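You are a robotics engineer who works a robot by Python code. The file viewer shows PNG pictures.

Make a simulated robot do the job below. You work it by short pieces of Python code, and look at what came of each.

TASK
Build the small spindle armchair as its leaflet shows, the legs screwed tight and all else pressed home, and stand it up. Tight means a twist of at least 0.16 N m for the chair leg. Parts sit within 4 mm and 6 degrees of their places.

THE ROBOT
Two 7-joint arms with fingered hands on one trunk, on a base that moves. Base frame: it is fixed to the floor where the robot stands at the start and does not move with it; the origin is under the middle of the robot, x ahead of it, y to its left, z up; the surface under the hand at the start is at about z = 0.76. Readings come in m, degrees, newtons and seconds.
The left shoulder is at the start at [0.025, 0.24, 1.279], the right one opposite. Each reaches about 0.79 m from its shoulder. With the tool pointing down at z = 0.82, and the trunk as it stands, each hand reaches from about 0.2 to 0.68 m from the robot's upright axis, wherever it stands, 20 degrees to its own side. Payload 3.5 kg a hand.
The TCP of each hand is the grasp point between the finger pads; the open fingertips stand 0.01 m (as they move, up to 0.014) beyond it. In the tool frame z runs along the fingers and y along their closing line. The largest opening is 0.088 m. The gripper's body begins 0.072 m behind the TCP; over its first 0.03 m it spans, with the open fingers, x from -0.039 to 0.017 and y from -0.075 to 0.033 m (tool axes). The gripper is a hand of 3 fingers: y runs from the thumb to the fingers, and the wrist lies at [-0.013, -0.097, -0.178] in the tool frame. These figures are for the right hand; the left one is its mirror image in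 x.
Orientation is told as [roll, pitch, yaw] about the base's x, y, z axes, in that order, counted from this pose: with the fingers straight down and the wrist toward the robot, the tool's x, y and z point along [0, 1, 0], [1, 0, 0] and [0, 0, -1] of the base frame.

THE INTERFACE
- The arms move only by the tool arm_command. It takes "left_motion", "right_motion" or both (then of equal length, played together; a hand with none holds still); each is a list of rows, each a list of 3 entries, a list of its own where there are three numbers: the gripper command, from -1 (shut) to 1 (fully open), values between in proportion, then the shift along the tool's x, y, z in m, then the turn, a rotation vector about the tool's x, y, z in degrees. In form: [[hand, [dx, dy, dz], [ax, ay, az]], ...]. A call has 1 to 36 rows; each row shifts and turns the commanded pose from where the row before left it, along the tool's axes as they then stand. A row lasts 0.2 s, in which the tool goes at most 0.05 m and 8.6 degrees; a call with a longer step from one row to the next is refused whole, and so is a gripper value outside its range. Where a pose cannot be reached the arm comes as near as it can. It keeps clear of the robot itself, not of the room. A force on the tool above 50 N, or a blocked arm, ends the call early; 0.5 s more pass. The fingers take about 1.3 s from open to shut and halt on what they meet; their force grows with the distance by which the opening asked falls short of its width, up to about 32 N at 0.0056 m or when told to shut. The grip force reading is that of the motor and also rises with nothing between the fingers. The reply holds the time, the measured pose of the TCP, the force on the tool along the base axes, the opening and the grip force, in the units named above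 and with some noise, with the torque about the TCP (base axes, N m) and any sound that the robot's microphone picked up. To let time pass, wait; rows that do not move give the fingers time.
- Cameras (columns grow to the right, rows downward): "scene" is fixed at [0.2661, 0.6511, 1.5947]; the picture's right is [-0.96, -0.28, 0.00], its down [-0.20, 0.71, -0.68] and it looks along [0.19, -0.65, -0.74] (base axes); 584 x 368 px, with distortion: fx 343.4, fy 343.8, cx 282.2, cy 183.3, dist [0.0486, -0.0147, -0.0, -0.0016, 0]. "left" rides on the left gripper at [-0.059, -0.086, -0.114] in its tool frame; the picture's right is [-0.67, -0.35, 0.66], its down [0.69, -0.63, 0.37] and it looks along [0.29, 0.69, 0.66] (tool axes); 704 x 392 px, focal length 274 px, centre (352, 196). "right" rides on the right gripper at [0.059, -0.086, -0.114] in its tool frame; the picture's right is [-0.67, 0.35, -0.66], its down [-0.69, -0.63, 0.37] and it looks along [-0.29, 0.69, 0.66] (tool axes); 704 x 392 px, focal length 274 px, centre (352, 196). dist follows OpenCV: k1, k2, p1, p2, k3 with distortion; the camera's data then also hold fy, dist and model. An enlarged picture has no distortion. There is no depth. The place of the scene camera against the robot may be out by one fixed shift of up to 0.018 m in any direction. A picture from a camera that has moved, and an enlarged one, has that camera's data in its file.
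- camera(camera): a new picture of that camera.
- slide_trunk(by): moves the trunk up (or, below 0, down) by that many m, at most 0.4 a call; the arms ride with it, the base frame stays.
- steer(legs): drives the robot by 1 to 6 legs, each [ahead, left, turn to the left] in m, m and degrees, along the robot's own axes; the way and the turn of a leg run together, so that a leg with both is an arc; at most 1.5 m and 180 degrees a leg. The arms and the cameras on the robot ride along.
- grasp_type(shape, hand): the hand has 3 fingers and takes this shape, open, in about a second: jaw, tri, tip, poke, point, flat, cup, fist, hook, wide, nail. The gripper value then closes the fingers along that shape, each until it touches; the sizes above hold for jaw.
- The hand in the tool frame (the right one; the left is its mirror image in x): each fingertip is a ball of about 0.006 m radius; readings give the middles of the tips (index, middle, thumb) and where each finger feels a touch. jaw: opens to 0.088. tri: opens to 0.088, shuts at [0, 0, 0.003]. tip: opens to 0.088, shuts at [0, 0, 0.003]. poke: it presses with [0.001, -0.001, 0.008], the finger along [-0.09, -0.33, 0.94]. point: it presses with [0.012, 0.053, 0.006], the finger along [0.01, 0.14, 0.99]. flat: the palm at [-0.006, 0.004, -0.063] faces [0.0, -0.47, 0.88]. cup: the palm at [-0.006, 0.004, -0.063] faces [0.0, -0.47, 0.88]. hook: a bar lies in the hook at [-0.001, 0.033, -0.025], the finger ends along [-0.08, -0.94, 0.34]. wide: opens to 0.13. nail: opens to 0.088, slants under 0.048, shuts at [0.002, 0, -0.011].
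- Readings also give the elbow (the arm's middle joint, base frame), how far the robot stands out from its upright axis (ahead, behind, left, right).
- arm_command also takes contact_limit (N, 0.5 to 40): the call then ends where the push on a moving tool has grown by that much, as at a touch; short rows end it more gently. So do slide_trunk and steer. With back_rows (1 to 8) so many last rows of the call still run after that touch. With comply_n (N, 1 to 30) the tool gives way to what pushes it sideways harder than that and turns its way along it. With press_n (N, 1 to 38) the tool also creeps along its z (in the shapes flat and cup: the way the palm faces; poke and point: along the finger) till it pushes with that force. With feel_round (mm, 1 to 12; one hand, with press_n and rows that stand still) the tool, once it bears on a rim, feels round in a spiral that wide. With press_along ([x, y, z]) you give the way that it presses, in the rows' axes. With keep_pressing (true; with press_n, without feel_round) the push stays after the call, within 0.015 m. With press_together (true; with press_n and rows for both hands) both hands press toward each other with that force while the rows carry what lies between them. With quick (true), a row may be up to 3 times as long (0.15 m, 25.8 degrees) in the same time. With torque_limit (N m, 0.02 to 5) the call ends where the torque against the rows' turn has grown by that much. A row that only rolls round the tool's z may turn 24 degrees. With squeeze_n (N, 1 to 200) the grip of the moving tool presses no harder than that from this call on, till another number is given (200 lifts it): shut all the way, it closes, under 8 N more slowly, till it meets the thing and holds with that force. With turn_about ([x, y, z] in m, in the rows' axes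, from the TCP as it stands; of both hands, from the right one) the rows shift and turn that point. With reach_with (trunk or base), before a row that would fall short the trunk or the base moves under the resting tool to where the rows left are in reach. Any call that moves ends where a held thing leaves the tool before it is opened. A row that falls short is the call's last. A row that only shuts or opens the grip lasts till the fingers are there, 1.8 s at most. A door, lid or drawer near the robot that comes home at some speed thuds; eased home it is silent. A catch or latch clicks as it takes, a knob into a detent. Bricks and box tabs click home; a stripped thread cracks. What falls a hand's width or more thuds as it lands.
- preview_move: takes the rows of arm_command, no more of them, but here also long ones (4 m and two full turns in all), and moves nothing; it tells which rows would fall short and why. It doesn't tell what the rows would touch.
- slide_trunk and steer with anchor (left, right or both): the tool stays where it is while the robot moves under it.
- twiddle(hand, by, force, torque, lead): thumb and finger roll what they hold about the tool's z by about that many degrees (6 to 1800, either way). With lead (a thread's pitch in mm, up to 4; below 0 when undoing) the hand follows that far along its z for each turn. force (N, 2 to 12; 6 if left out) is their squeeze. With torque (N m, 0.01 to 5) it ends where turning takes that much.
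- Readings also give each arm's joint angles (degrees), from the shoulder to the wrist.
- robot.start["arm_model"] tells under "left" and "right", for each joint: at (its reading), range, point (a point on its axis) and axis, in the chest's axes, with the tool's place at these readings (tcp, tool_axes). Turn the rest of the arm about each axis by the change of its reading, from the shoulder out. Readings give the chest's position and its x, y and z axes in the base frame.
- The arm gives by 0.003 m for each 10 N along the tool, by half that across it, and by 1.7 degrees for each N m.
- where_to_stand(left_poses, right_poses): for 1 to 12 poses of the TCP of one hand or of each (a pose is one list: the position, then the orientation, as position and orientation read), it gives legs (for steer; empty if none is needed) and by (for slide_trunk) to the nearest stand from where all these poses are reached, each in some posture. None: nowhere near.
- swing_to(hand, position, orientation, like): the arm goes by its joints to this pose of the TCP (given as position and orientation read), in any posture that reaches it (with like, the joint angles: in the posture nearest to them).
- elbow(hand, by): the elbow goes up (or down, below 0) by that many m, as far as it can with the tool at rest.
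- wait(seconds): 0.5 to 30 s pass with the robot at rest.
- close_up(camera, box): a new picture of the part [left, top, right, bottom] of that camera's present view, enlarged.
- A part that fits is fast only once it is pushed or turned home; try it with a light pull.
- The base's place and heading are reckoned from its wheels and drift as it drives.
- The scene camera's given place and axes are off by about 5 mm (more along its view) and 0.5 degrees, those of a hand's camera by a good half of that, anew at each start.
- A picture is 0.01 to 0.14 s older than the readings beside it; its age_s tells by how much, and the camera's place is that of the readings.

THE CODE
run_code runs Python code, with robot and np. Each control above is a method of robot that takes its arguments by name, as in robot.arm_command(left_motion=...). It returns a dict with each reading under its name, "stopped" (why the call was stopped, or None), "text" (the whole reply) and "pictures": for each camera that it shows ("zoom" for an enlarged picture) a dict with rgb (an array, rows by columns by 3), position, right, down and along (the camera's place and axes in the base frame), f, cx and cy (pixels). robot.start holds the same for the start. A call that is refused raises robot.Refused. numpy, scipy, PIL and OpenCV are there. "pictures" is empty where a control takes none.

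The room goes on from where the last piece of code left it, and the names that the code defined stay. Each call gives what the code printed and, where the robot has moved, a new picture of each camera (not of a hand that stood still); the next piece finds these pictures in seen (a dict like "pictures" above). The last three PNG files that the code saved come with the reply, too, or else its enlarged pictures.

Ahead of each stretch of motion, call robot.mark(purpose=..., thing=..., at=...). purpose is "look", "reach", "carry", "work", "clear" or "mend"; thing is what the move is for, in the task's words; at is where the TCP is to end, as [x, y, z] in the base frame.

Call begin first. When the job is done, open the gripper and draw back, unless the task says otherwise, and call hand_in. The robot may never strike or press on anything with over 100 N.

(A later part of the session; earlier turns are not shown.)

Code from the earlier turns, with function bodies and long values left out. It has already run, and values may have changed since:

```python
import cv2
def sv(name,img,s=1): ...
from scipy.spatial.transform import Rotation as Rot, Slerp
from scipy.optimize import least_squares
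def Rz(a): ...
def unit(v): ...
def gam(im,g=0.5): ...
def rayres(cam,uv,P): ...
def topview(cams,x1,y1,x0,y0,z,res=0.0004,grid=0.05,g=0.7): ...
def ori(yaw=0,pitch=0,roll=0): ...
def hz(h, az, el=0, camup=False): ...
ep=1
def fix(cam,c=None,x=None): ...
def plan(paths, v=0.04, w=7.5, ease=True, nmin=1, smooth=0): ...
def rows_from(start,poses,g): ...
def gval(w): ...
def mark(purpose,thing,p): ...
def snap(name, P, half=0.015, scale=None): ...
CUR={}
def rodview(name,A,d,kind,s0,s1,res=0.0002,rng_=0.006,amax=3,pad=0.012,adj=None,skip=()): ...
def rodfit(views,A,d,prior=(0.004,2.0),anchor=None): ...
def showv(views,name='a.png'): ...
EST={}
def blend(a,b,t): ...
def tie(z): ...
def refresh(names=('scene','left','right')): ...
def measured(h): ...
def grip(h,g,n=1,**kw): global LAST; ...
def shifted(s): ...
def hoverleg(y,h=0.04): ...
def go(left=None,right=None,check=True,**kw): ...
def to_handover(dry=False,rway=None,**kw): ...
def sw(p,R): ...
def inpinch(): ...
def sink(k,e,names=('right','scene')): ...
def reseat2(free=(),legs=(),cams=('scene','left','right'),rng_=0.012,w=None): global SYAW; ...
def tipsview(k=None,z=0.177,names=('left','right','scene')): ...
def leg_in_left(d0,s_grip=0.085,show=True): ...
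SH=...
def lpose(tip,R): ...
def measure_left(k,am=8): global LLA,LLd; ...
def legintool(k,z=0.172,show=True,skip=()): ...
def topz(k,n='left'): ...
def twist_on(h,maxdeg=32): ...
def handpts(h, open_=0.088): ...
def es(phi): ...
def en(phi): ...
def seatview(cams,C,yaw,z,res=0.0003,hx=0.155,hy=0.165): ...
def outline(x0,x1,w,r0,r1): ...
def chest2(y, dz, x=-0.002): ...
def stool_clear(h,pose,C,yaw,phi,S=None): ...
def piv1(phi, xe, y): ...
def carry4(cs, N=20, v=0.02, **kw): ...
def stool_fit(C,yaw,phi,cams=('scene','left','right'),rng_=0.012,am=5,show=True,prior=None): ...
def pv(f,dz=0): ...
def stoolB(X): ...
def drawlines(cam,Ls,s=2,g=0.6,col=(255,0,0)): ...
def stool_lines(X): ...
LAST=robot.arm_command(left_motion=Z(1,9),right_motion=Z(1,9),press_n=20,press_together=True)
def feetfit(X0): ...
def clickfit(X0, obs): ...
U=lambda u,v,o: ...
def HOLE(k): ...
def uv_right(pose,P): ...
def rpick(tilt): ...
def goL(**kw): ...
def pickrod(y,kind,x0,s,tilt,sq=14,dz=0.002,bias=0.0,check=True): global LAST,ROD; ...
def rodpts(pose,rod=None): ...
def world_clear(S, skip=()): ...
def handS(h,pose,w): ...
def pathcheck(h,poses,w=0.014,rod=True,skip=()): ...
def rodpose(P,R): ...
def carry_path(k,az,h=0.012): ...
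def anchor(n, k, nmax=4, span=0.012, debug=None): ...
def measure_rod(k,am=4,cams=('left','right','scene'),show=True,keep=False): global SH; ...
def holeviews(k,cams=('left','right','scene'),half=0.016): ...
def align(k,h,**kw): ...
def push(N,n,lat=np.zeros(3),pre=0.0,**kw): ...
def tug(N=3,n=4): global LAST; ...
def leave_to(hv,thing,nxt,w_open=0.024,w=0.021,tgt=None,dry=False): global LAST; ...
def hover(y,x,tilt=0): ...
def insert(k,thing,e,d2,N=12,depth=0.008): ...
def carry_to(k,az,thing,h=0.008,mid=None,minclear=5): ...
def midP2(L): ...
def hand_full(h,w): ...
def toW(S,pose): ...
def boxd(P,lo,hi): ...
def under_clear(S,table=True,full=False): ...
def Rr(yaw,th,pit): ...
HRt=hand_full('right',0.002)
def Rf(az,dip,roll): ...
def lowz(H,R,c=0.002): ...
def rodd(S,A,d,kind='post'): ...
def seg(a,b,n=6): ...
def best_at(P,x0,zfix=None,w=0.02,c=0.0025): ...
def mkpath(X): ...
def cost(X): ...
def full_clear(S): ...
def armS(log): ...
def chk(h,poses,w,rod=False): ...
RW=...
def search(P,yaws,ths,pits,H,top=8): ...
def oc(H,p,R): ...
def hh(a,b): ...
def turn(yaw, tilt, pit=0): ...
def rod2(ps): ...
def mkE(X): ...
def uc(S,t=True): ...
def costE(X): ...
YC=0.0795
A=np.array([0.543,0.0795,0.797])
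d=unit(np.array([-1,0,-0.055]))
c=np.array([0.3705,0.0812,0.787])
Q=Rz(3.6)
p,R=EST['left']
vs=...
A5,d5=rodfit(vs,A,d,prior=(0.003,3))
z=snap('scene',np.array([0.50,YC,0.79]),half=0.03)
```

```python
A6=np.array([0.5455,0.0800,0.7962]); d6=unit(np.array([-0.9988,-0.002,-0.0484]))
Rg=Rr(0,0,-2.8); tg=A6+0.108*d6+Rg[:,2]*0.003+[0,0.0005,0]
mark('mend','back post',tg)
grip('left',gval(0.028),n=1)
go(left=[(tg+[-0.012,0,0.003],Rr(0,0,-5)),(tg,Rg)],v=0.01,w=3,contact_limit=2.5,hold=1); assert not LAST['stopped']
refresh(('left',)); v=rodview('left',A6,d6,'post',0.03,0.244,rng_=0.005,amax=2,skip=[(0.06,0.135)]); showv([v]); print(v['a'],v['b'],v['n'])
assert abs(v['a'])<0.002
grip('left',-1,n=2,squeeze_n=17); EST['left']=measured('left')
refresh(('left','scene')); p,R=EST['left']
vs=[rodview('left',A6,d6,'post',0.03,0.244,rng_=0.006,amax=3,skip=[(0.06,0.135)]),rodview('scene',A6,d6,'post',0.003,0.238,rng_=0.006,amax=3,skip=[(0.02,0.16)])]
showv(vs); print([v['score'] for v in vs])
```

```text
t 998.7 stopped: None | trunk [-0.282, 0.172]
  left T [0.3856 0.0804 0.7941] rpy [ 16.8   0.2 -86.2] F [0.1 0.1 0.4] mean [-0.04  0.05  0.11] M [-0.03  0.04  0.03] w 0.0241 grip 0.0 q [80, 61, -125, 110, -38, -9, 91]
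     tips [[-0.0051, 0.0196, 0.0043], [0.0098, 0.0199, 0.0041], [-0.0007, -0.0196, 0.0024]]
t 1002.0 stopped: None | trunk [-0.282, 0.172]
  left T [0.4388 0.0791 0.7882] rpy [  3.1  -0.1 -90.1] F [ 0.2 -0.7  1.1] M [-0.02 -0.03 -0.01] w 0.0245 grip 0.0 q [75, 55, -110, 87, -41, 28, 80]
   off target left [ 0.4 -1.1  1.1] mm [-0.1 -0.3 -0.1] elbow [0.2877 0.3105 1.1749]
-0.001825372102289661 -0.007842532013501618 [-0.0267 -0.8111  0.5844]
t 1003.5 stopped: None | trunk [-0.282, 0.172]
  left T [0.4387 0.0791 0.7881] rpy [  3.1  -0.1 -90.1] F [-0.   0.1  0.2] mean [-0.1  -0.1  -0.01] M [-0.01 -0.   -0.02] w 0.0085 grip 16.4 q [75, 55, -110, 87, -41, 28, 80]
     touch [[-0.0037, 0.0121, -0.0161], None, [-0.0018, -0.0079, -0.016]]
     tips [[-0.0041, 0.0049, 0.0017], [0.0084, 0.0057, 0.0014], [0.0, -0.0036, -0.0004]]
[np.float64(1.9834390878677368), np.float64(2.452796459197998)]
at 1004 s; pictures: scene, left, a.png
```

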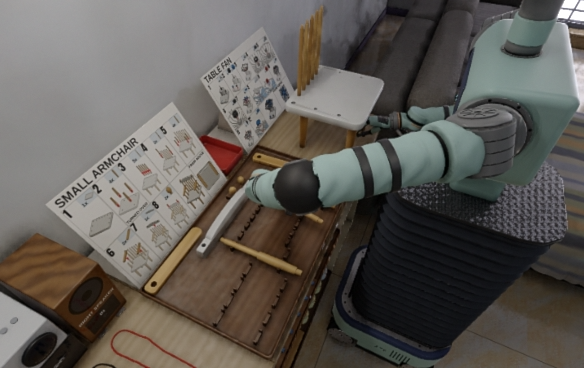

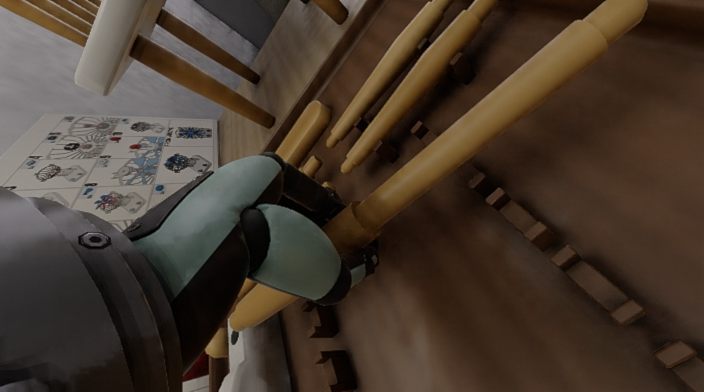

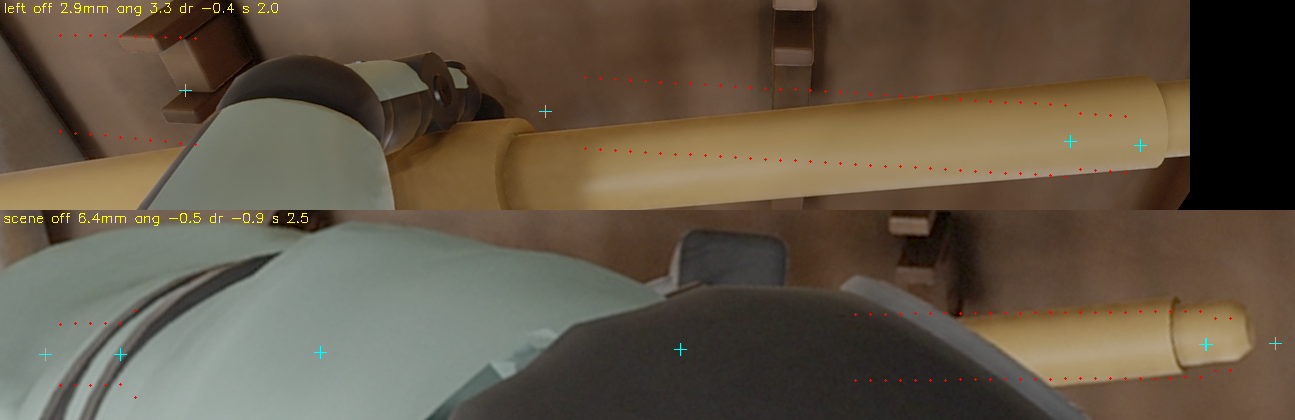

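```python
grip('left',-1,n=2,squeeze_n=23); EST['left']=measured('left')
refresh(('left','scene')); p,R=EST['left']
A=p+R@np.array([0.108,0.002,-0.017]); d=R@np.array([-1.,0,0])
vs=[rodview('left',A,d,'post',0.01,0.244,rng_=0.008,amax=10,skip=[(0.045,0.135)]),rodview('scene',A,d,'post',0.165,0.24,rng_=0.010,amax=10)]
showv(vs); print([v['score'] for v in vs])
sv('b.png',drawlines(CUR['left'],[np.array([A,A+0.246*d])],s=2))
```

```text
t 1004.4 stopped: None | trunk [-0.282, 0.172]
  left T [0.4387 0.0791 0.7881] rpy [  3.1  -0.1 -90.1] F [-0.2 -0.  -0.2] mean [-0.   -0.4  -0.13] M [-0.01  0.01  0.  ] w 0.0054 grip 23.2 q [75, 55, -110, 87, -41, 28, 80]
     touch [[-0.0056, 0.013, -0.0185], [0.0106, 0.014, -0.0149], [-0.0009, -0.0074, -0.0181]]
     tips [[-0.0045, 0.0042, 0.0017], [0.0078, 0.0021, -0.0001], [0.0002, -0.0019, -0.0009]]
[np.float64(4.234802722930908), np.float64(4.062276840209961)]
at 1004 s; pictures: scene, left, a.png, b.png
```

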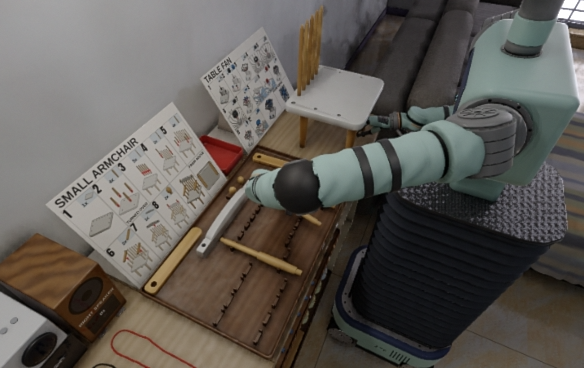

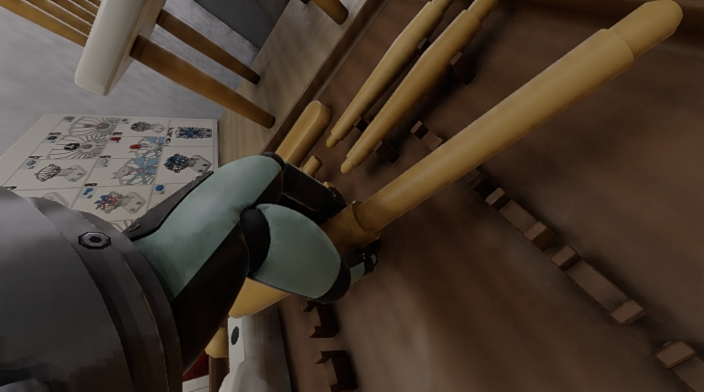

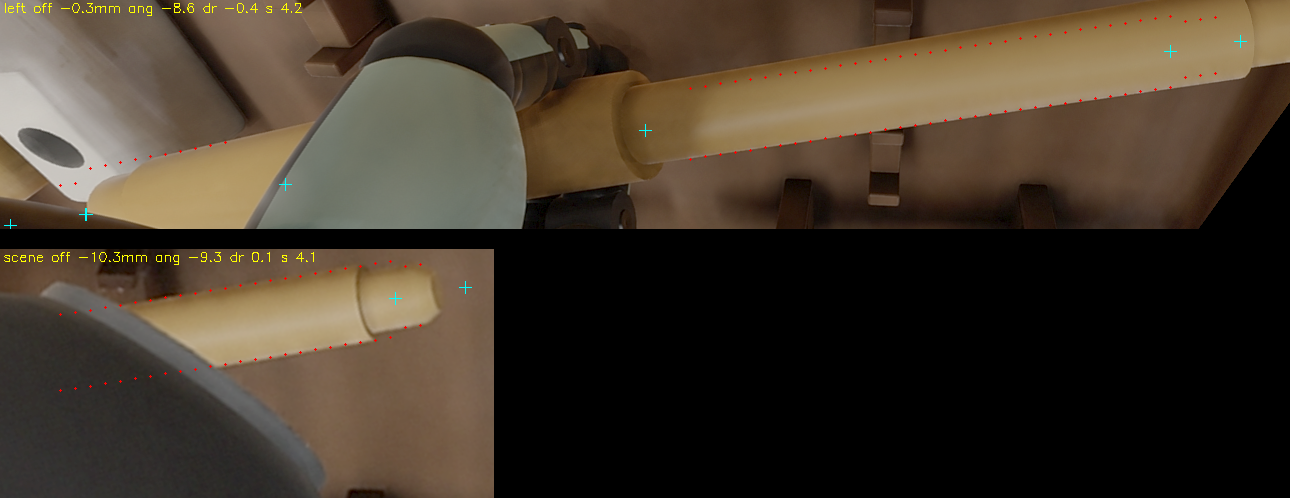

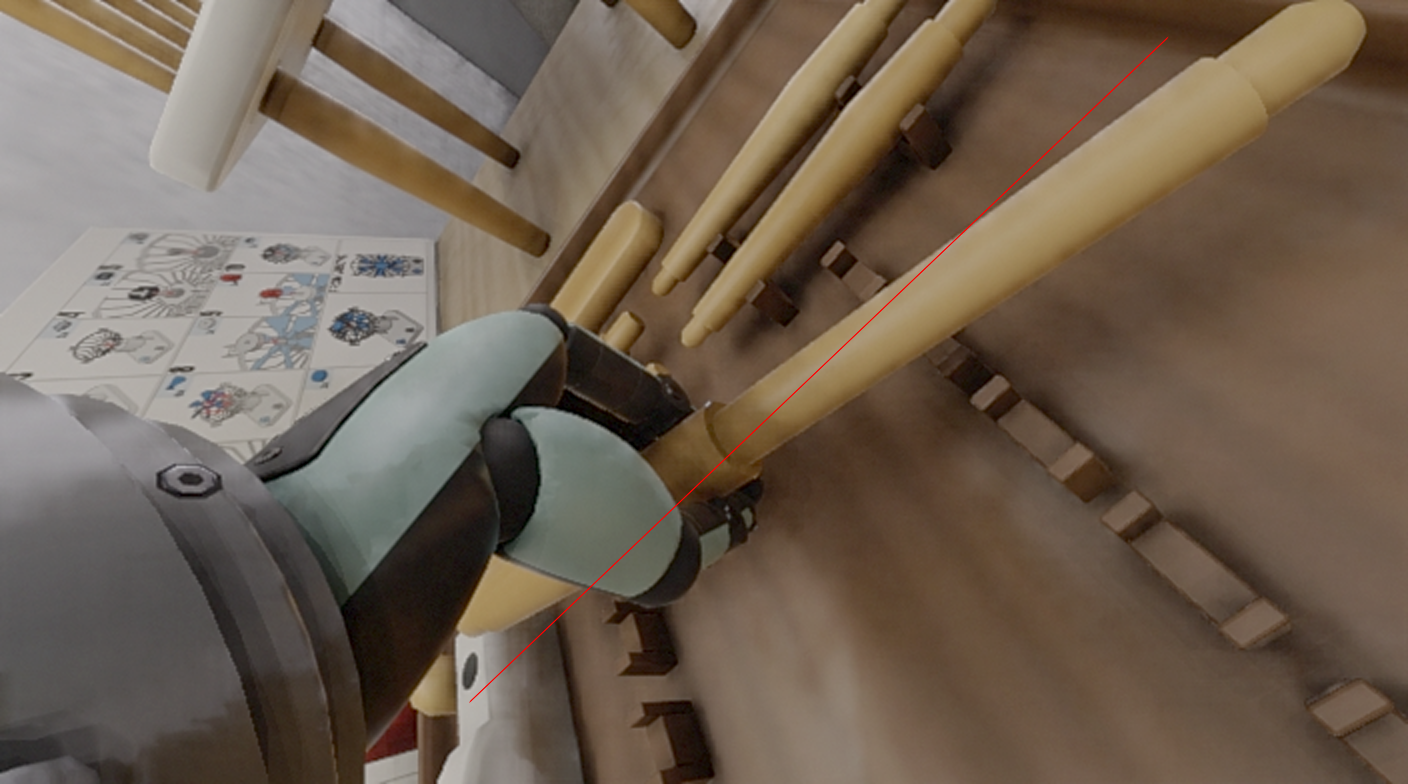

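```python
cl=fix(CUR['left'])
def fitpts(obs,A,d,extra=None):
    def un(x): return A+x[:3],unit(d+x[3]*R[:,1]+x[4]*R[:,2])
    def res(x):
        a,dd=un(x); r=[rayres(c,uv,a+s*dd)/sg for c,uv,s,sg in obs]
        return np.r_[np.concatenate(r),x[:3]/0.05,(extra(a,dd) if extra else [])]
    s=least_squares(res,np.zeros(5),x_scale=[.001]*3+[.01]*2); print(np.round(s.fun,1)); return un(s.x)
obs=[(cl,(1240/2,88/2),0.232,0.0005),(cl,(735/2,438/2),0.127,0.0005),(cl,(468/2,618/2),0.0,0.002)]
A7,d7=fitpts(obs,A,d,lambda a,dd:[((a+0.232*dd-vs[1]['C'])@vs[1]['N'])/0.001])
print(R.T@(A7-p),R.T@d7)
vs=[rodview('left',A7,d7,'post',0.003,0.244,rng_=0.005,amax=3,skip=[(0.035,0.135)]),rodview('scene',A7,d7,'post',0.18,0.243,rng_=0.005,amax=3)]
showv(vs); A7,d7=rodfit(vs,A7,d7,prior=(0.002,1.5)); ROD=dict(kind='post',A=R.T@(A7-p),d=R.T@d7); sg=-ROD['A'][0]/ROD['d'][0]; print(ROD,sg,ROD['A']+sg*ROD['d'],A7,d7)
```

```text
[-0.1 -0.1 -0.1 -0.3  0.3  0.5 -0.1 -0.5  0.   0.7]
[ 0.1026  0.0264 -0.0187] [-0.9733 -0.2245 -0.0478]
{'kind': 'post', 'A': array([ 0.1025,  0.0266, -0.0188]), 'd': array([-0.9736, -0.2235, -0.0462])} 0.10532062326102157 [ 0.      0.0031 -0.0237] [0.5394 0.0524 0.8134] [-0.9743  0.2253 -0.0072]
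at 1004 s; pictures: a.png
```

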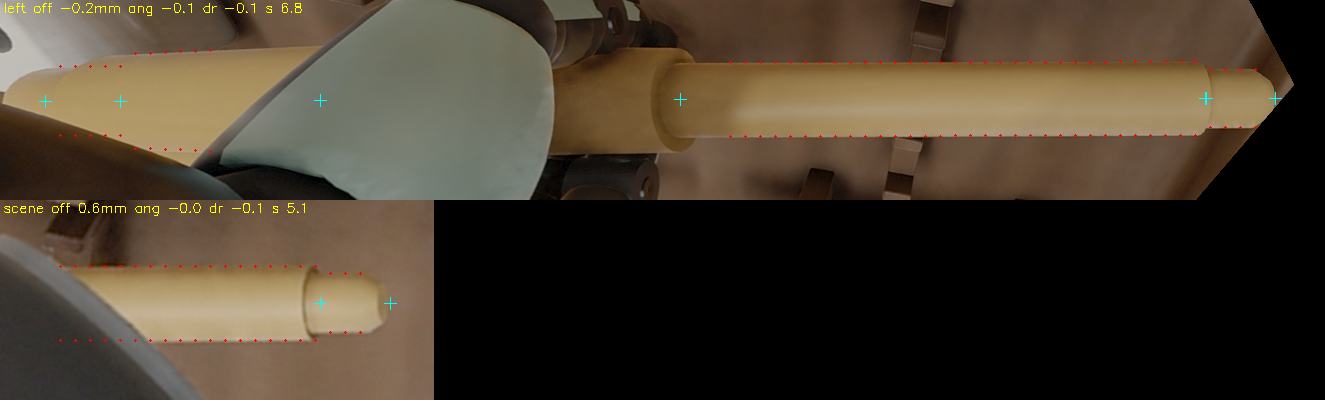

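```python
H5=hand_full('left',0.004)
def camup_path(az,h=0.012):
    p,R=EST['left']; t=rodpose(HOLE('hP1')+[0,0,h],hz('left',az,camup=True)); up=(p+[-0.01,0,0.05],R)
    pre=(t[0]-0.05*t[1][:,2]+[0,0,0.035],t[1])
    m1=blend(up,pre,0.35); m1[0][:]=[0.42,0.06,0.94]; m2=blend(up,pre,0.75); m2[0][:]=[0.44,-0.01,1.06]; m3=blend(up,pre,1.0); m3[0][:]=[0.465,-0.09,1.115]
    return [up,m1,m2,m3,pre,t]
RB=[RW[2],RW[1],RW[0],(np.array([0.33,-0.50,1.085]),ori(38,-30)),(np.array([0.37,-0.47,1.10]),ori(38,-30)),(np.array([0.38,-0.46,1.10]),ori(38,-30))]
for az in (-55,-40,-25):
    L=camup_path(az); pl=plan({'left':[EST['left']]+L,'right':[EST['right']]+RB},0.03,7,smooth=1); print('az',az,len(pl['left']),L[-1][0])
    lg=chk('left',pl['left'],0.004); print('   rod',[full_clear(rod2(ps))[1] for ps in pl['left']],'max x',max(rod2(ps)[:,0].max() for ps in pl['left']).round(3))
    print('  ',robot.preview_move(left_motion=rows_from(EST['left'],pl['left'],-1)[:36])['text'].split('\n')[0])
chk('right',pl['right'],0.003); print(min(hh(toW(H5,a),toW(HRt,b)) for a,b in zip(pl['left'],pl['right'])))
```

```text
az -55 32 [ 0.5392 -0.2213  1.0758]
left hand ('tray', 1) [1, 13, 27, 40, 54, 66, 79, 91, 102, 114, 125, 137, 148, 160, 172, 185, 191, 189, 187, 184, 180, 175, 169, 165, 162, 145, 118, 89, 60, 34, 15, 4]
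left err 0.0001 margin 10 body 0.035 low elbow [0.1487 0.1405 0.9243] q end [ 35.  -6. -35.  98.  -9. -63. 151.]
    room clearance of forearm (0.121, array([0.1731, 0.1038, 0.9364]), 'table')
   forearm ('seat', 95)
   rod [24, 36, 50, 61, 73, 85, 94, 102, 109, 116, 122, 127, 133, 139, 144, 150, 154, 157, 161, 166, 170, 175, 167, 149, 130, 108, 88, 66, 47, 29, 15, 5] max x 0.538
   every row is in reach
az -40 34 [ 0.5443 -0.2178  1.0758]
left hand ('tray', 1) [1, 13, 26, 39, 52, 64, 75, 87, 99, 109, 120, 130, 140, 150, 162, 174, 185, 193, 189, 186, 184, 181, 176, 172, 169, 165, 159, 138, 112, 83, 55, 30, 15, 9]
left err 0.0001 margin 3 body -0.034 low elbow [0.0897 0.1477 0.9079] q end [ 31. -20. -31.  92. -33. -67. 158.]
    room clearance of forearm (0.131, array([0.4394, 0.1763, 0.9763]), 'table')
   forearm ('seat', 66)
   rod [24, 36, 49, 61, 73, 85, 94, 102, 110, 116, 122, 127, 132, 137, 142, 147, 152, 157, 161, 163, 166, 169, 173, 177, 160, 143, 122, 101, 81, 60, 43, 28, 15, 5] max x 0.538
   every row is in reach
az -25 35 [ 0.5483 -0.2131  1.0758]
left hand ('tray', 2) [2, 14, 27, 40, 52, 64, 75, 86, 97, 108, 117, 126, 136, 146, 157, 168, 180, 192, 190, 186, 184, 182, 178, 174, 170, 167, 162, 155, 135, 108, 79, 51, 28, 16, 5]
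left err 0.0264 margin 3 body -0.045 low elbow [0.0391 0.1206 0.9027] q end [ 35. -20. -33.  89. -36. -81. 169.]
    room clearance of forearm (0.131, array([0.4394, 0.1764, 0.9764]), 'table')
   forearm ('seat', 65)
   rod [24, 36, 50, 61, 74, 86, 96, 104, 112, 119, 125, 130, 135, 140, 144, 148, 153, 157, 162, 165, 167, 169, 171, 174, 173, 156, 138, 117, 95, 75, 55, 41, 29, 15, 5] max x 0.538
   every row is in reach
right hand ('seat', 26) [29, 31, 29, 37, 42, 40, 34, 30, 28, 26, 27, 33, 36, 36, 37, 37, 40, 45, 53, 62, 72, 82, 90, 96, 100, 104, 110, 115, 119, 121, 124, 126, 128, 128, 128]
right err 0.0001 margin 4 body 0.115 low elbow [-0.1239 -0.475   0.9768] q end [-60.  91.  53. 123. 156. -24. -56.]
    room clearance of forearm (0.047, array([ 0.0954, -0.5433,  0.9401]), 'sofa')
   forearm ('seat_', 116)
179
at 1004 s; pictures: scene
```

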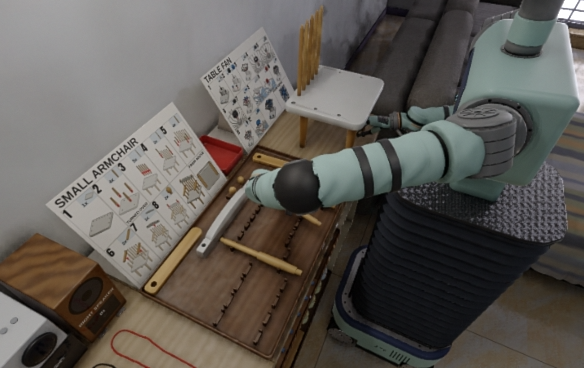

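```python
def camup_path(az,h=0.012):
    p,R=EST['left']; t=rodpose(HOLE('hP1')+[0,0,h],hz('left',az,camup=True)); up=(p+[-0.01,0,0.05],R)
    ref=rodpose(HOLE('hP1')+[0,0,h],hz('left',-60,camup=True))
    pre=(t[0]-0.04*t[1][:,2]+[0,0,0.03],t[1])
    m1=blend(up,ref,0.35); m1[0][:]=[0.43,0.07,0.94]; m2=blend(up,ref,0.75); m2[0][:]=[0.47,0.0,1.06]; m3=blend(ref,pre,0.8); m3[0][:]=[0.505,-0.09,1.11]
    return [up,m1,m2,m3,pre,t]
for az in (-70,-80,-90):
    L=camup_path(az); pl=plan({'left':[EST['left']]+L,'right':[EST['right']]+RB},0.03,7,smooth=1); print('az',az,len(pl['left']),L[-1][0])
    lg=chk('left',pl['left'],0.002); print('   rod',[full_clear(rod2(ps))[1] for ps in pl['left']],'max x',max(rod2(ps)[:,0].max() for ps in pl['left']).round(3))
    t=L[-1]; print('   home, opening',[world_clear(toW(hand_full('left',w),(t[0]-[0,0,0.027],t[1]))) for w in (0.0,0.01,0.02,0.028)],'out',[world_clear(toW(hand_full('left',0.028),(t[0]-[0,0,0.027]-b*t[1][:,2],t[1]))) for b in (0.01,0.02,0.04)])
    print('  ',robot.preview_move(left_motion=rows_from(EST['left'],pl['left'],-1)[:36])['text'].split('\n')[0])
    C=fix(CUR['scene'])['position']; S=np.r_[toW(H5,t),armS(lg)[-1]]
    vis=[]
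    for s in np.arange(-0.012,0.246,0.02):
        P=HOLE('hP1')+[0,0,0.012+s]; u=unit(C-P); w=S[:,:3]-P; tt=np.clip(w@u,0,None); vis.append(round((np.linalg.norm(w-tt[:,None]*u,axis=1)-S[:,3]).min()*1000))
    print('   scene sight margins',vis)
```

```text
az -70 31 [ 0.5333 -0.2234  1.0758]
left hand ('tray', 1) [1, 13, 26, 39, 53, 65, 78, 91, 104, 115, 127, 138, 149, 160, 171, 184, 196, 199, 197, 194, 188, 178, 169, 162, 145, 120, 91, 63, 37, 16, 4]
left err 0.0001 margin 20 body 0.087 low elbow [0.2085 0.2104 0.9673] q end [ 40.   6. -36. 100.  11. -54. 142.]
    room clearance of forearm (0.13, array([0.2299, 0.1215, 0.9704]), 'table')
   forearm ('seat', 121)
   rod [24, 36, 49, 60, 73, 84, 93, 101, 108, 114, 120, 126, 131, 137, 143, 149, 155, 159, 163, 167, 170, 174, 166, 143, 118, 94, 70, 48, 29, 15, 5] max x 0.538
   home, opening [('hS1', 4), ('hS1', 3), ('hS1', 4), ('hS1', 5)] out [('hS1', 14), ('hS1', 24), ('hS1', 44)]
   every row is in reach
   scene sight margins [30, 16, 1, -7, -19, -3, 13, 22, 35, 44, 51, 61, 72]
az -80 30 [ 0.5292 -0.2239  1.0758]
left hand ('tray', 1) [1, 13, 26, 40, 53, 66, 79, 93, 105, 117, 129, 140, 151, 162, 174, 187, 199, 198, 196, 192, 183, 172, 163, 150, 124, 95, 66, 39, 18, 6]
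left err 0.0001 margin 22 body 0.107 low elbow [0.2522 0.1562 0.9905] q end [ 44.  14. -39.  99.  25. -45. 134.]
    room clearance of forearm (0.131, array([0.4394, 0.1763, 0.9763]), 'table')
   forearm ('seat', 135)
   rod [24, 36, 49, 61, 74, 85, 94, 102, 109, 115, 121, 127, 132, 138, 144, 150, 156, 160, 164, 168, 171, 175, 150, 122, 97, 73, 50, 29, 15, 5] max x 0.538
   home, opening [('hS1', 5), ('hS1', 6), ('hS1', 9), ('hS1', 11)] out [('hS1', 19), ('hS1', 28), ('hS1', 47)]
   every row is in reach
   scene sight margins [16, 5, -5, -10, -15, 1, 13, 22, 25, 30, 40, 51, 65]
az -90 30 [ 0.525  -0.2237  1.0758]
left hand ('tray', 1) [1, 13, 26, 39, 53, 66, 79, 92, 105, 116, 128, 139, 150, 161, 173, 185, 198, 198, 197, 193, 185, 173, 163, 149, 123, 94, 65, 39, 19, 6]
left err 0.0001 margin 22 body 0.128 low elbow [0.2791 0.1903 1.0268] q end [ 51.  22. -45.  95.  41. -33. 124.]
    room clearance of forearm (0.131, array([0.4394, 0.1763, 0.9762]), 'table')
   forearm ('seat', 148)
   rod [24, 36, 49, 61, 73, 84, 93, 101, 108, 114, 120, 126, 132, 138, 143, 149, 156, 160, 163, 167, 171, 177, 151, 122, 96, 72, 50, 29, 15, 5] max x 0.538
   home, opening [('hS1', 5), ('hS1', 6), ('hS1', 8), ('hS1', 10)] out [('hS1', 19), ('hS1', 28), ('hS1', 47)]
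   every row is in reach
   scene sight margins [-8, -12, -20, -28, -17, -2, 9, 5, 8, 17, 29, 41, 55]
at 1004 s; pictures: scene
```

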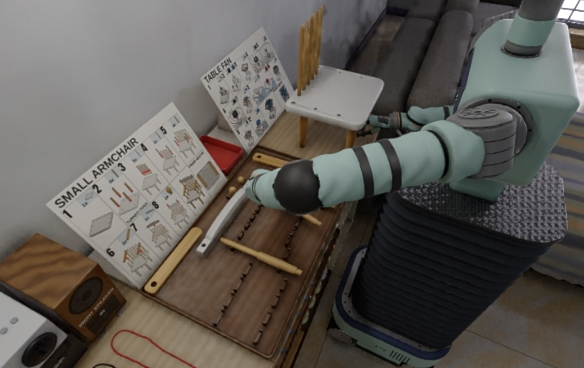

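```python
L=camup_path(-76)[:-1]; RB5=[RW[2],RW[1],RW[0],(np.array([0.34,-0.49,1.09]),ori(38,-30)),(np.array([0.38,-0.46,1.10]),ori(38,-30))]
pl=go(left=L,right=RB5,v=0.03,w=7,smooth=1,dry=True,quiet=True); chk('right',pl['right'],0.003)
mark('carry','back post',camup_path(-76)[-1][0])
goL(left=L,right=RB5,v=0.03,w=7,smooth=1,hold=1); print(LAST['left_fingertips'])
refresh(); p,R=EST['left']; A=p+R@ROD['A']; d=R@ROD['d']; print(A,d)
for n in ('scene','right'): SH[n],js=anchor(n,'hP1'); print(n,SH[n],js)
vs=[rodview('right',A,d,'post',0.003,0.243,rng_=0.01,amax=6,skip=[(0.08,0.135)],adj=shifted(SH['right'])),rodview('scene',A,d,'post',0.003,0.243,rng_=0.01,amax=6,skip=[(0.035,0.135)],adj=shifted(SH['scene'])),rodview('left',A,d,'post',0.135,0.243,rng_=0.008,amax=6)]
showv([v for v in vs if v])
```

```text
left err 0.0001 margin 21 body 0.115 low elbow [0.2204 0.2318 0.9843] q end [ 42.  17. -35. 109.  28. -55. 138.]
    room clearance of forearm (0.131, array([0.4394, 0.1764, 0.9765]), 'table')
right err 0.0001 margin 4 body 0.115 low elbow [-0.124  -0.475   0.9768] q end [-60.  91.  53. 123. 156. -24. -56.]
    room clearance of forearm (0.047, array([ 0.0947, -0.535 ,  0.9317]), 'sofa')
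28 rows; ['every row is in reach']
right hand ('seat', 26) [29, 31, 29, 37, 42, 38, 32, 29, 26, 27, 33, 36, 36, 37, 39, 45, 54, 65, 77, 88, 96, 102, 110, 118, 122, 124, 126, 128]
right err 0.0001 margin 4 body 0.115 low elbow [-0.124  -0.475   0.9768] q end [-60.  91.  53. 123. 156. -24. -56.]
    room clearance of forearm (0.047, array([ 0.0947, -0.535 ,  0.9317]), 'sofa')
   forearm ('seat', 117)
t 1007.9 stopped: stopped in row 15 (left hand): the held thing left the tool; the commanded pose is now the measured one | trunk [-0.283, 0.172]
  left T [0.4414 0.0537 0.967 ] rpy [-40.2 -21.4 -33.8] F [-0.4  0.6  0.4] M [ 0.03  0.05 -0.01] w 0.0 grip 23.4 q [61, 77, -84, 106, 3, 25, 95]
  right T [ 0.2535 -0.5052  0.9485] rpy [  0.3 -33.9  35. ] F [-1.3 -0.7 -0.4] M [-0.01  0.05  0.  ] w 0.0028 grip 0.0 q [-46, 45, 31, 122, 141, -52, -64]
  + stopped in row 15 (left hand) the held thing left the tool; the commanded pose is now the measured one
   off target left [ -80.2  238.5 -140. ] mm [ 42.4 -40.8 -40.3] elbow [0.2009 0.3885 1.1998]
   off target right [-125.8  -44.9 -150.2] mm [ 2.5 -3.  -2.8] elbow [-0.1628 -0.5564  1.0821]
[[-0.0052, -0.0031, 0.0009], [0.0074, 0.0016, 0.0018], [0.0017, 0.002, -0.0008]]
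[0.5278 0.1043 0.929 ] [-0.7713 -0.342   0.5367]
scene [ 0.0001 -0.0001 -0.0005] ['P1', 'A1', 'A2']
right [ 0.0002 -0.0008 -0.0005] ['A4']
at 1008 s; pictures: scene, right, left, a.png
```

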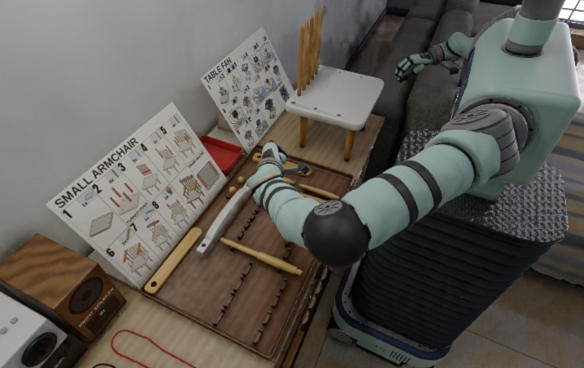

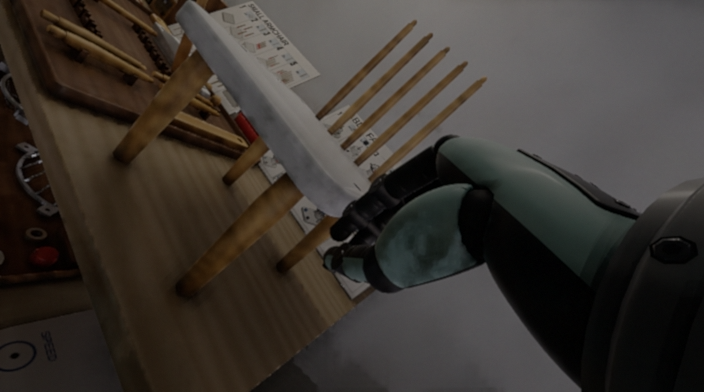

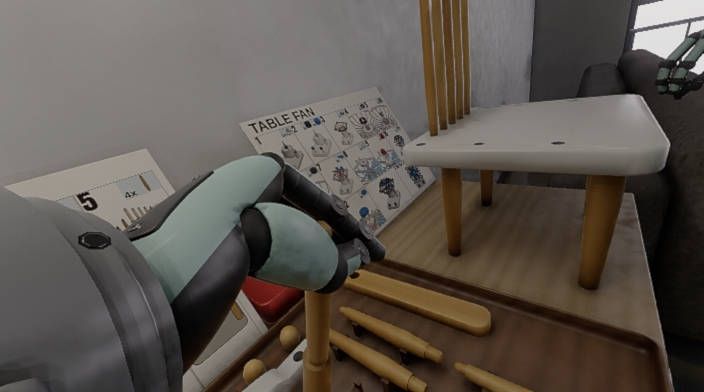

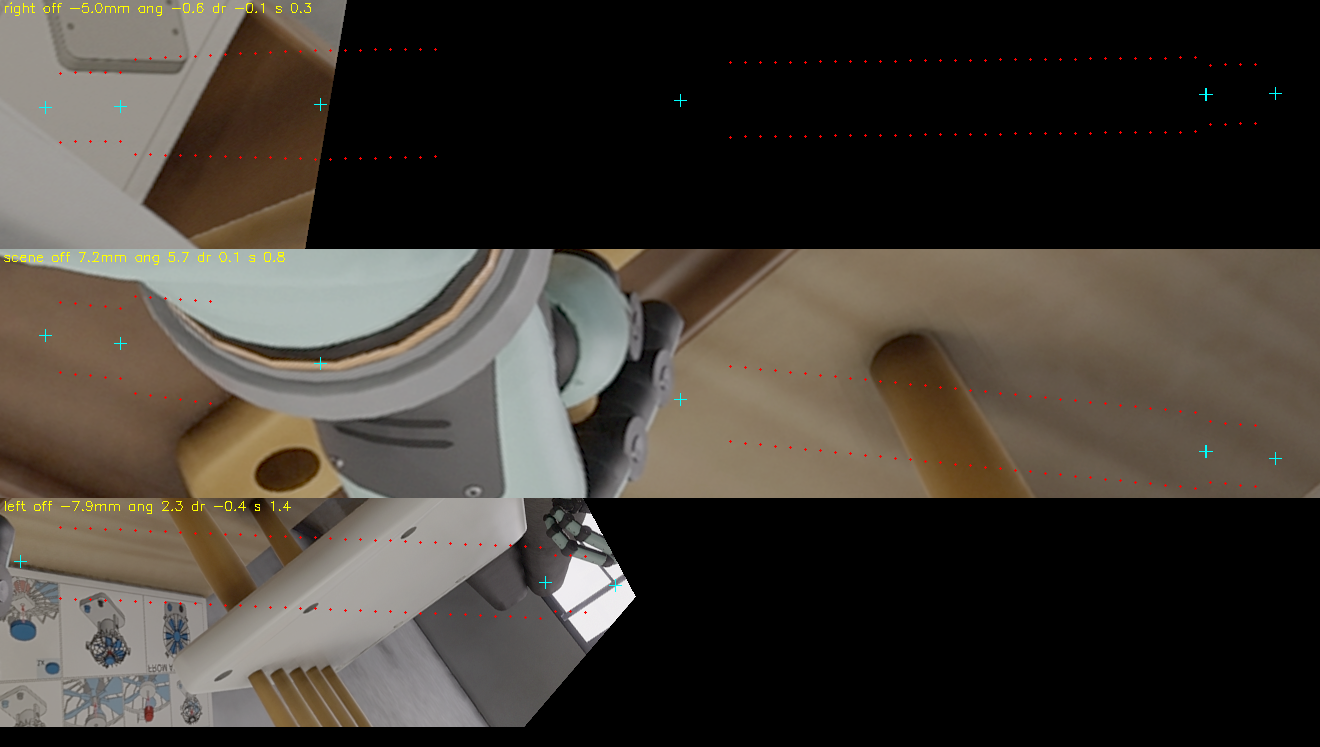

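```python
print(LAST['text'][:700])
sv('a.png',cv2.resize(gam(CUR['left']['rgb'],0.6),None,fx=2,fy=2,interpolation=cv2.INTER_CUBIC))
z=snap('scene',np.array([0.45,0.06,0.88]),half=0.10); sv('b.png',cv2.resize(gam(z['rgb'],0.6),None,fx=2,fy=2,interpolation=cv2.INTER_CUBIC))
zr=robot.close_up(camera='right',box=[100,0,280,100])['pictures']['zoom']; sv('c.png',gam(zr['rgb'],0.5))
print(EST['left'])
```

```text
clock: 1007.9
left_position: [0.4423, -0.0236, 0.967]
left_orientation: [-40.2, -21.4, -43.5]
left_wrist_force: [-0.3, 0.7, 0.4]
left_torque: [0.04, 0.04, -0.01]
left_gripper_width: 0.0
left_finger_force: 23.4
left_shape: jaw
left_fingertips: [[-0.0052, -0.0031, 0.0009], [0.0074, 0.0016, 0.0018], [0.0017, 0.002, -0.0008]]
left_joint angles: [61.4, 77.0, -83.9, 106.5, 3.0, 25.1, 94.7]
left_elbow: [0.2641, 0.3486, 1.1998]
right_position: [0.163, -0.5429, 0.9485]
right_orientation: [0.3, -33.9, 25.3]
right_wrist_force: [-1.4, -0.5, -0.4]
right_torque: [0.0, 0.05, 0.0]
right_gripper_width: 0.0028
right_finger_force: 0.0
right_shape: jaw
right_fingertips: [[0.0053, 0.0072, 0.0036], [-0.0091, 0.00
(array([0.4411, 0.0535, 0.9676]), array([[ 0.6207,  0.7737, -0.1274],
       [ 0.503 , -0.5175, -0.6923],
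       [-0.6015,  0.3656, -0.7103]]))
at 1008 s; pictures: a.png, b.png, c.png
```

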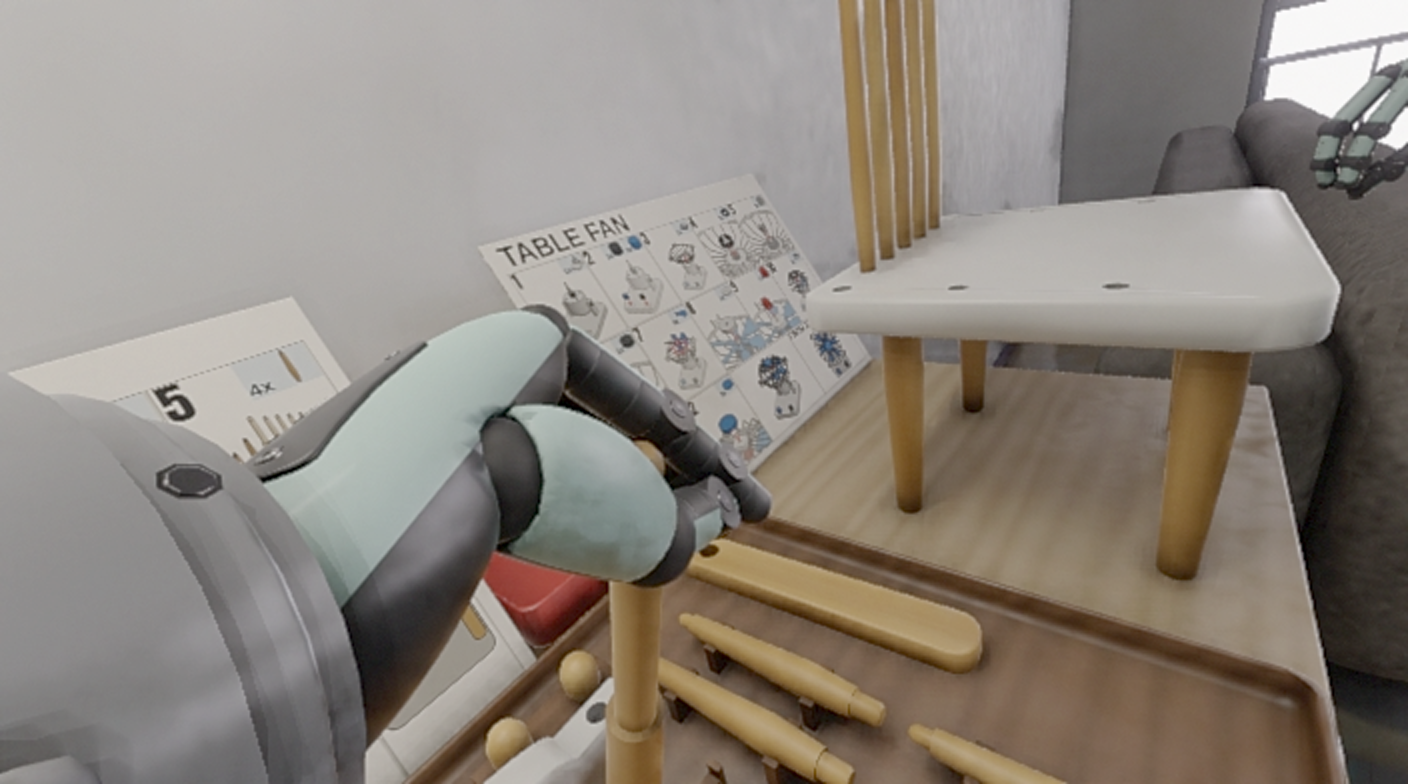

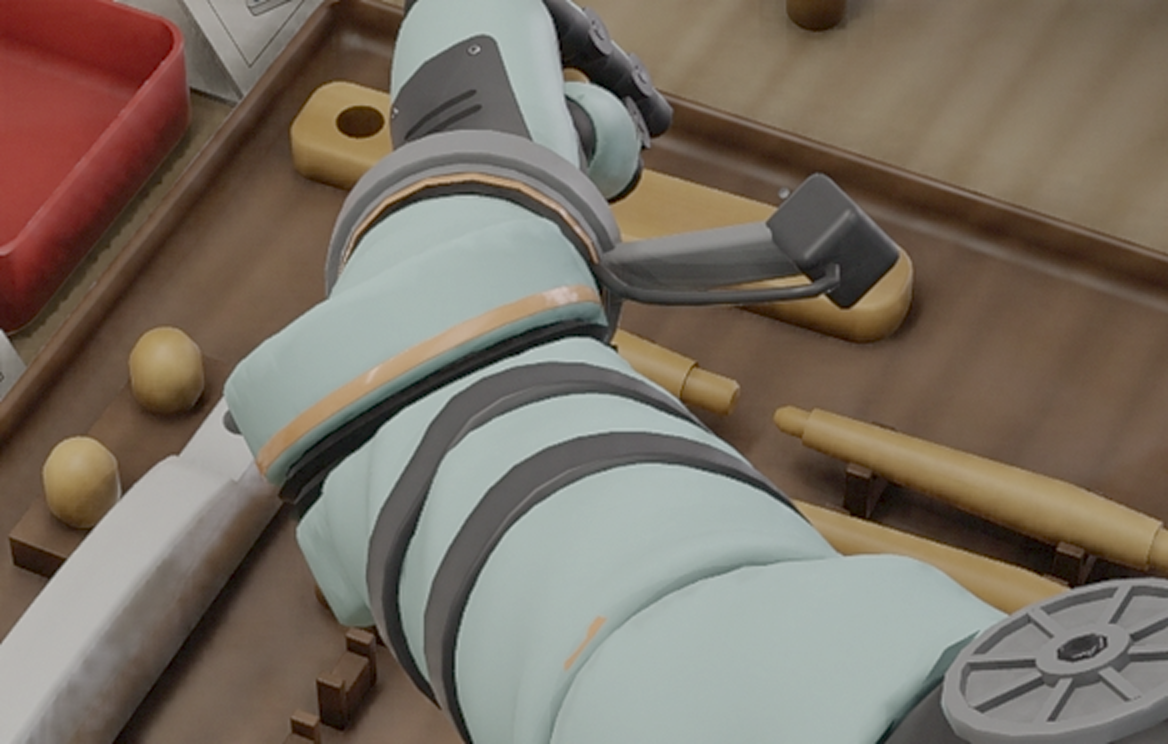

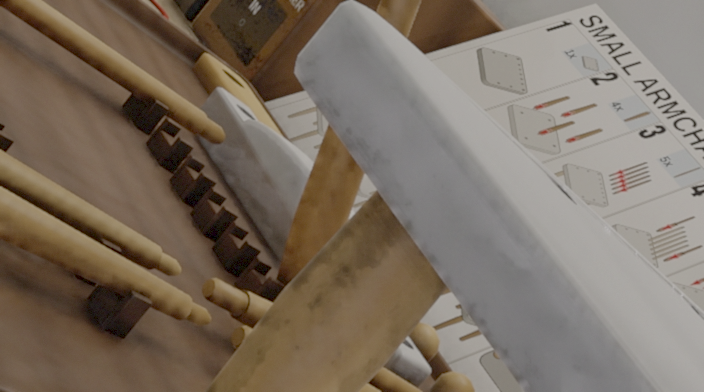

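```python
zr['name']='right'; zr['ep']=ep; zr=tie(zr) if 'vid' in zr else zr
cl=fix(CUR['left']); p,R=EST['left']
A=np.array([0.525,0.08,0.768]); d=unit(np.array([0.447,0.073,1.0])-A)
obs=[(cl,(648/2,455/2),0.244,0.002),(cl,(635/2,722/2),0.127,0.0007),(fix(z),(572/2,80/2),0.244,0.002)]
A8,d8=fitpts(obs,A,d,lambda a,dd:[(a[2]-0.768)/0.005]); print(A8,d8,A8+0.246*d8)
vs=[rodview('left',A8,d8,'post',0.105,0.19,rng_=0.006,amax=4),rodview('right',A8,d8,'post',0.02,0.2,rng_=0.012,amax=5,skip=[(0.1,0.165)])]
showv(vs); A9,d9=rodfit(vs,A8,d8,prior=(0.005,4)); print(A9,d9,A9+0.246*d9,'tip in hand',R.T@(A9+0.246*d9-p),'dir in hand',R.T@d9)
sv('b.png',drawlines(CUR['right'],[np.array([A9,A9+0.246*d9])],s=2,g=0.5))
```

```text
[ 0.1 -0.7 -0.  -0.  -0.   0.7 -0.2  0.3 -0.  -0.5]
[0.5162 0.0938 0.7657] [-0.2907 -0.0778  0.9536] [0.4447 0.0746 1.0003]
[0.5226 0.0828 0.7669] [-0.3148 -0.0204  0.9489] [0.4451 0.0778 1.0004] tip in hand [-0.005   0.0025 -0.0406] dir in hand [-0.7764  0.114  -0.6198]
at 1008 s; pictures: a.png, b.png
```

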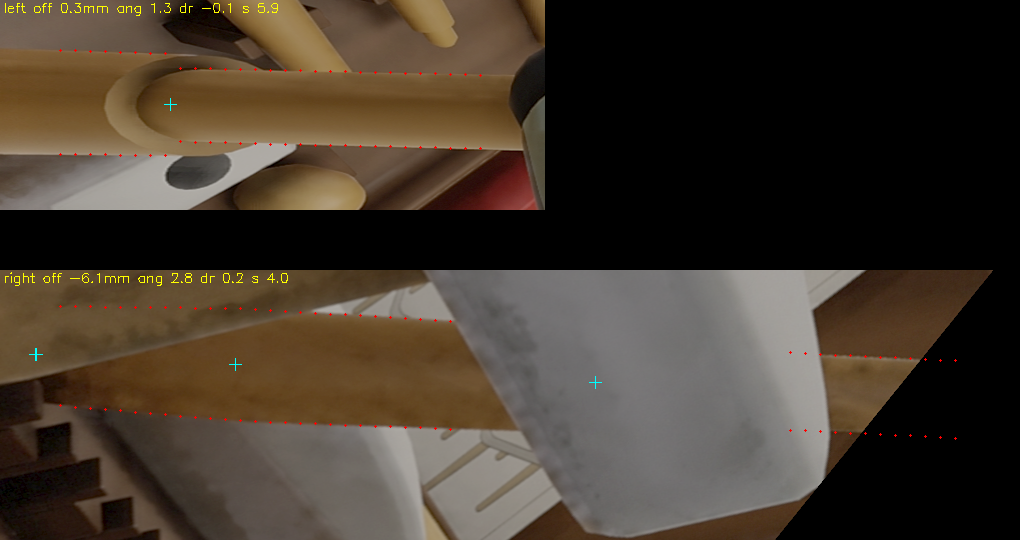

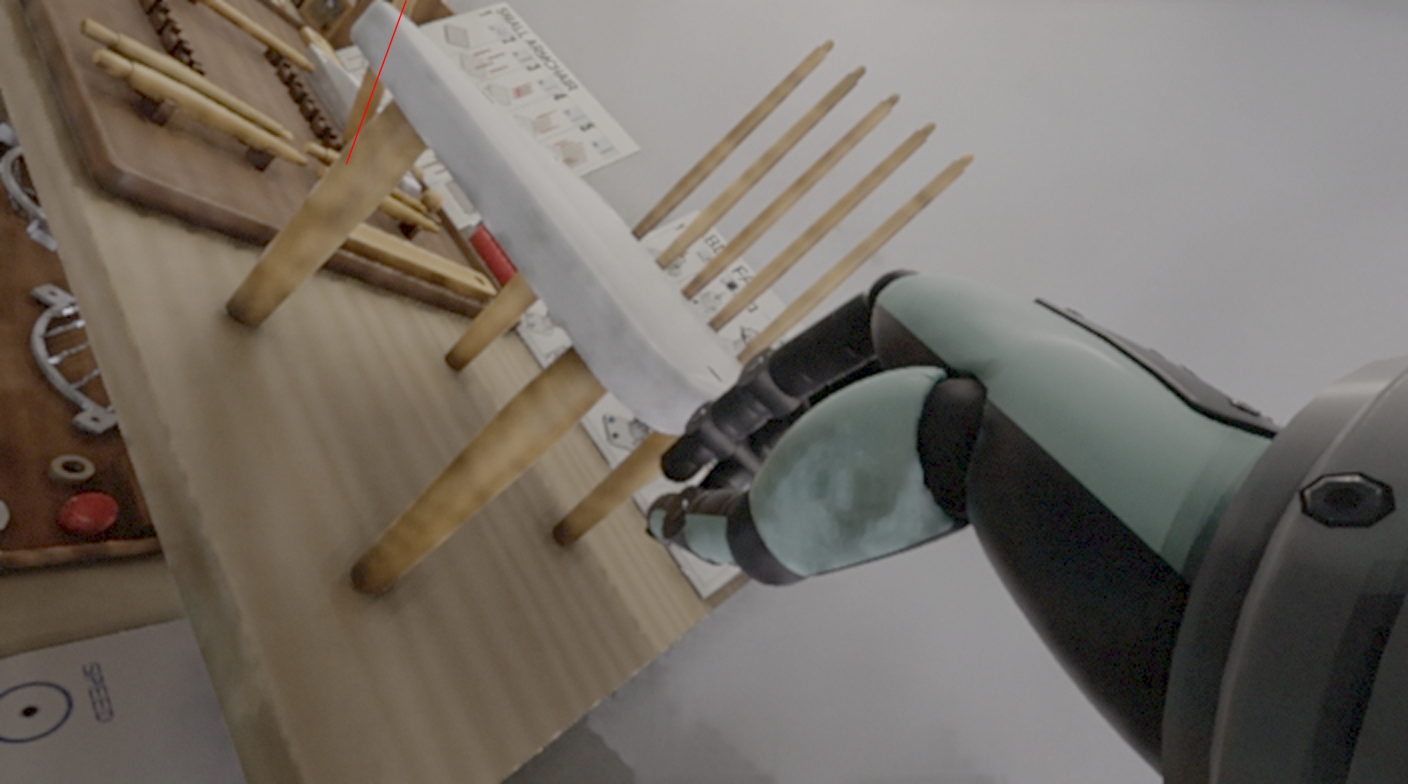

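```python
p0,R0=EST['left']; FOOT=A9.copy(); PIV=np.array([0.503,0.0803,0.7945])
def dl(lam): return np.array([-np.sin(np.radians(lam)),0,np.cos(np.radians(lam))])
def frame(a,b):
    a=unit(a); b=unit(b-(b@a)*a); return np.stack([a,b,np.cross(a,b)],1)
def Rlay(lam,al,sk,phi,dW=None):
    dW=dl(lam) if dW is None else dW; dh=unit(np.array([-np.cos(np.radians(al)),sk,-np.sin(np.radians(al))]))
    yW=Rot.from_rotvec(np.radians(phi)*dW).as_matrix()@np.array([0,-1.,0]); return frame(dW,yW)@frame(dh,np.array([0,1.,0])).T
for phi in range(-90,91,5):
    e=np.degrees(Rot.from_matrix(Rlay(18.4,38.6,0.115,phi,d9)@R0.T).magnitude())
    if e<6: print('phi',phi,e)
c0=R0.T@(A9+0.234*d9-p0); print('loop point now',c0)
def lay(lam,al,sk,phi,P,c): R=Rlay(lam,al,sk,phi); return (P-R@np.array(c),R)
LAY=[lay(21,29,0.09,58,FOOT+0.214*dl(21)+[0,-0.004,0],[0.003,0.001,-0.031]),
     lay(29,19,0.06,52,FOOT+0.18*dl(29)+[0,-0.003,0],[0.002,0.0,-0.029]),
     lay(45,12,0.03,38,PIV+0.132*dl(45),[0.002,0,-0.022]),
     lay(62,6,0.0,21,PIV+0.116*dl(62),[0.002,0,-0.014]),
     lay(76,2,0.0,7,PIV+0.108*dl(76),[0.002,0,-0.011]),
     lay(90,0,0.0,0,PIV+0.105*dl(90),[0.002,0,-0.009])]
for l in LAY: print(l[0],l[1][:,2])
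pl=plan({'left':[EST['left']]+LAY},0.012,4); lg=chk('left',pl['left'],0.002); print(len(pl['left']),[np.round(l[3],2) for l in lg[::5]])
print(robot.preview_move(left_motion=rows_from(EST['left'],pl['left'],-1)[:36])['text'].split('\n')[0])
```

```text
phi 55 3.7602293781907155
phi 60 1.239895512131369
loop point now [ 0.0043  0.0011 -0.0331]
[0.4363 0.0545 0.9497] [-0.2252 -0.7647 -0.6037]
[0.4242 0.0574 0.9096] [-0.3381 -0.7571 -0.559 ]
[0.3993 0.0667 0.8738] [-0.3954 -0.6071 -0.6893]
[0.3939 0.0752 0.8376] [-0.3436 -0.3564 -0.8689]
[0.394  0.079  0.8104] [-0.2061 -0.1218 -0.9709]
[0.396  0.0803 0.7855] [-0.  0. -1.]
left hand ('tray', -8) [154, 146, 138, 128, 117, 107, 98, 92, 86, 79, 74, 68, 62, 55, 48, 41, 35, 29, 23, 17, 11, 5, -2, -8, -8]
left err 0.0000 margin 38 body 0.189 low elbow [0.24   0.3484 1.1279] q end [  72.   58. -109.   94.  -49.   26.   88.]
    room clearance of forearm (0.1, array([0.4399, 0.2525, 0.9451]), 'table')
   forearm ('tray', 118)
25 [array([0.21, 0.39, 1.19]), array([0.23, 0.36, 1.14]), array([0.24, 0.35, 1.13]), array([0.26, 0.34, 1.14]), array([0.27, 0.33, 1.16])]
every row is in reach
at 1008 s; pictures: scene
```

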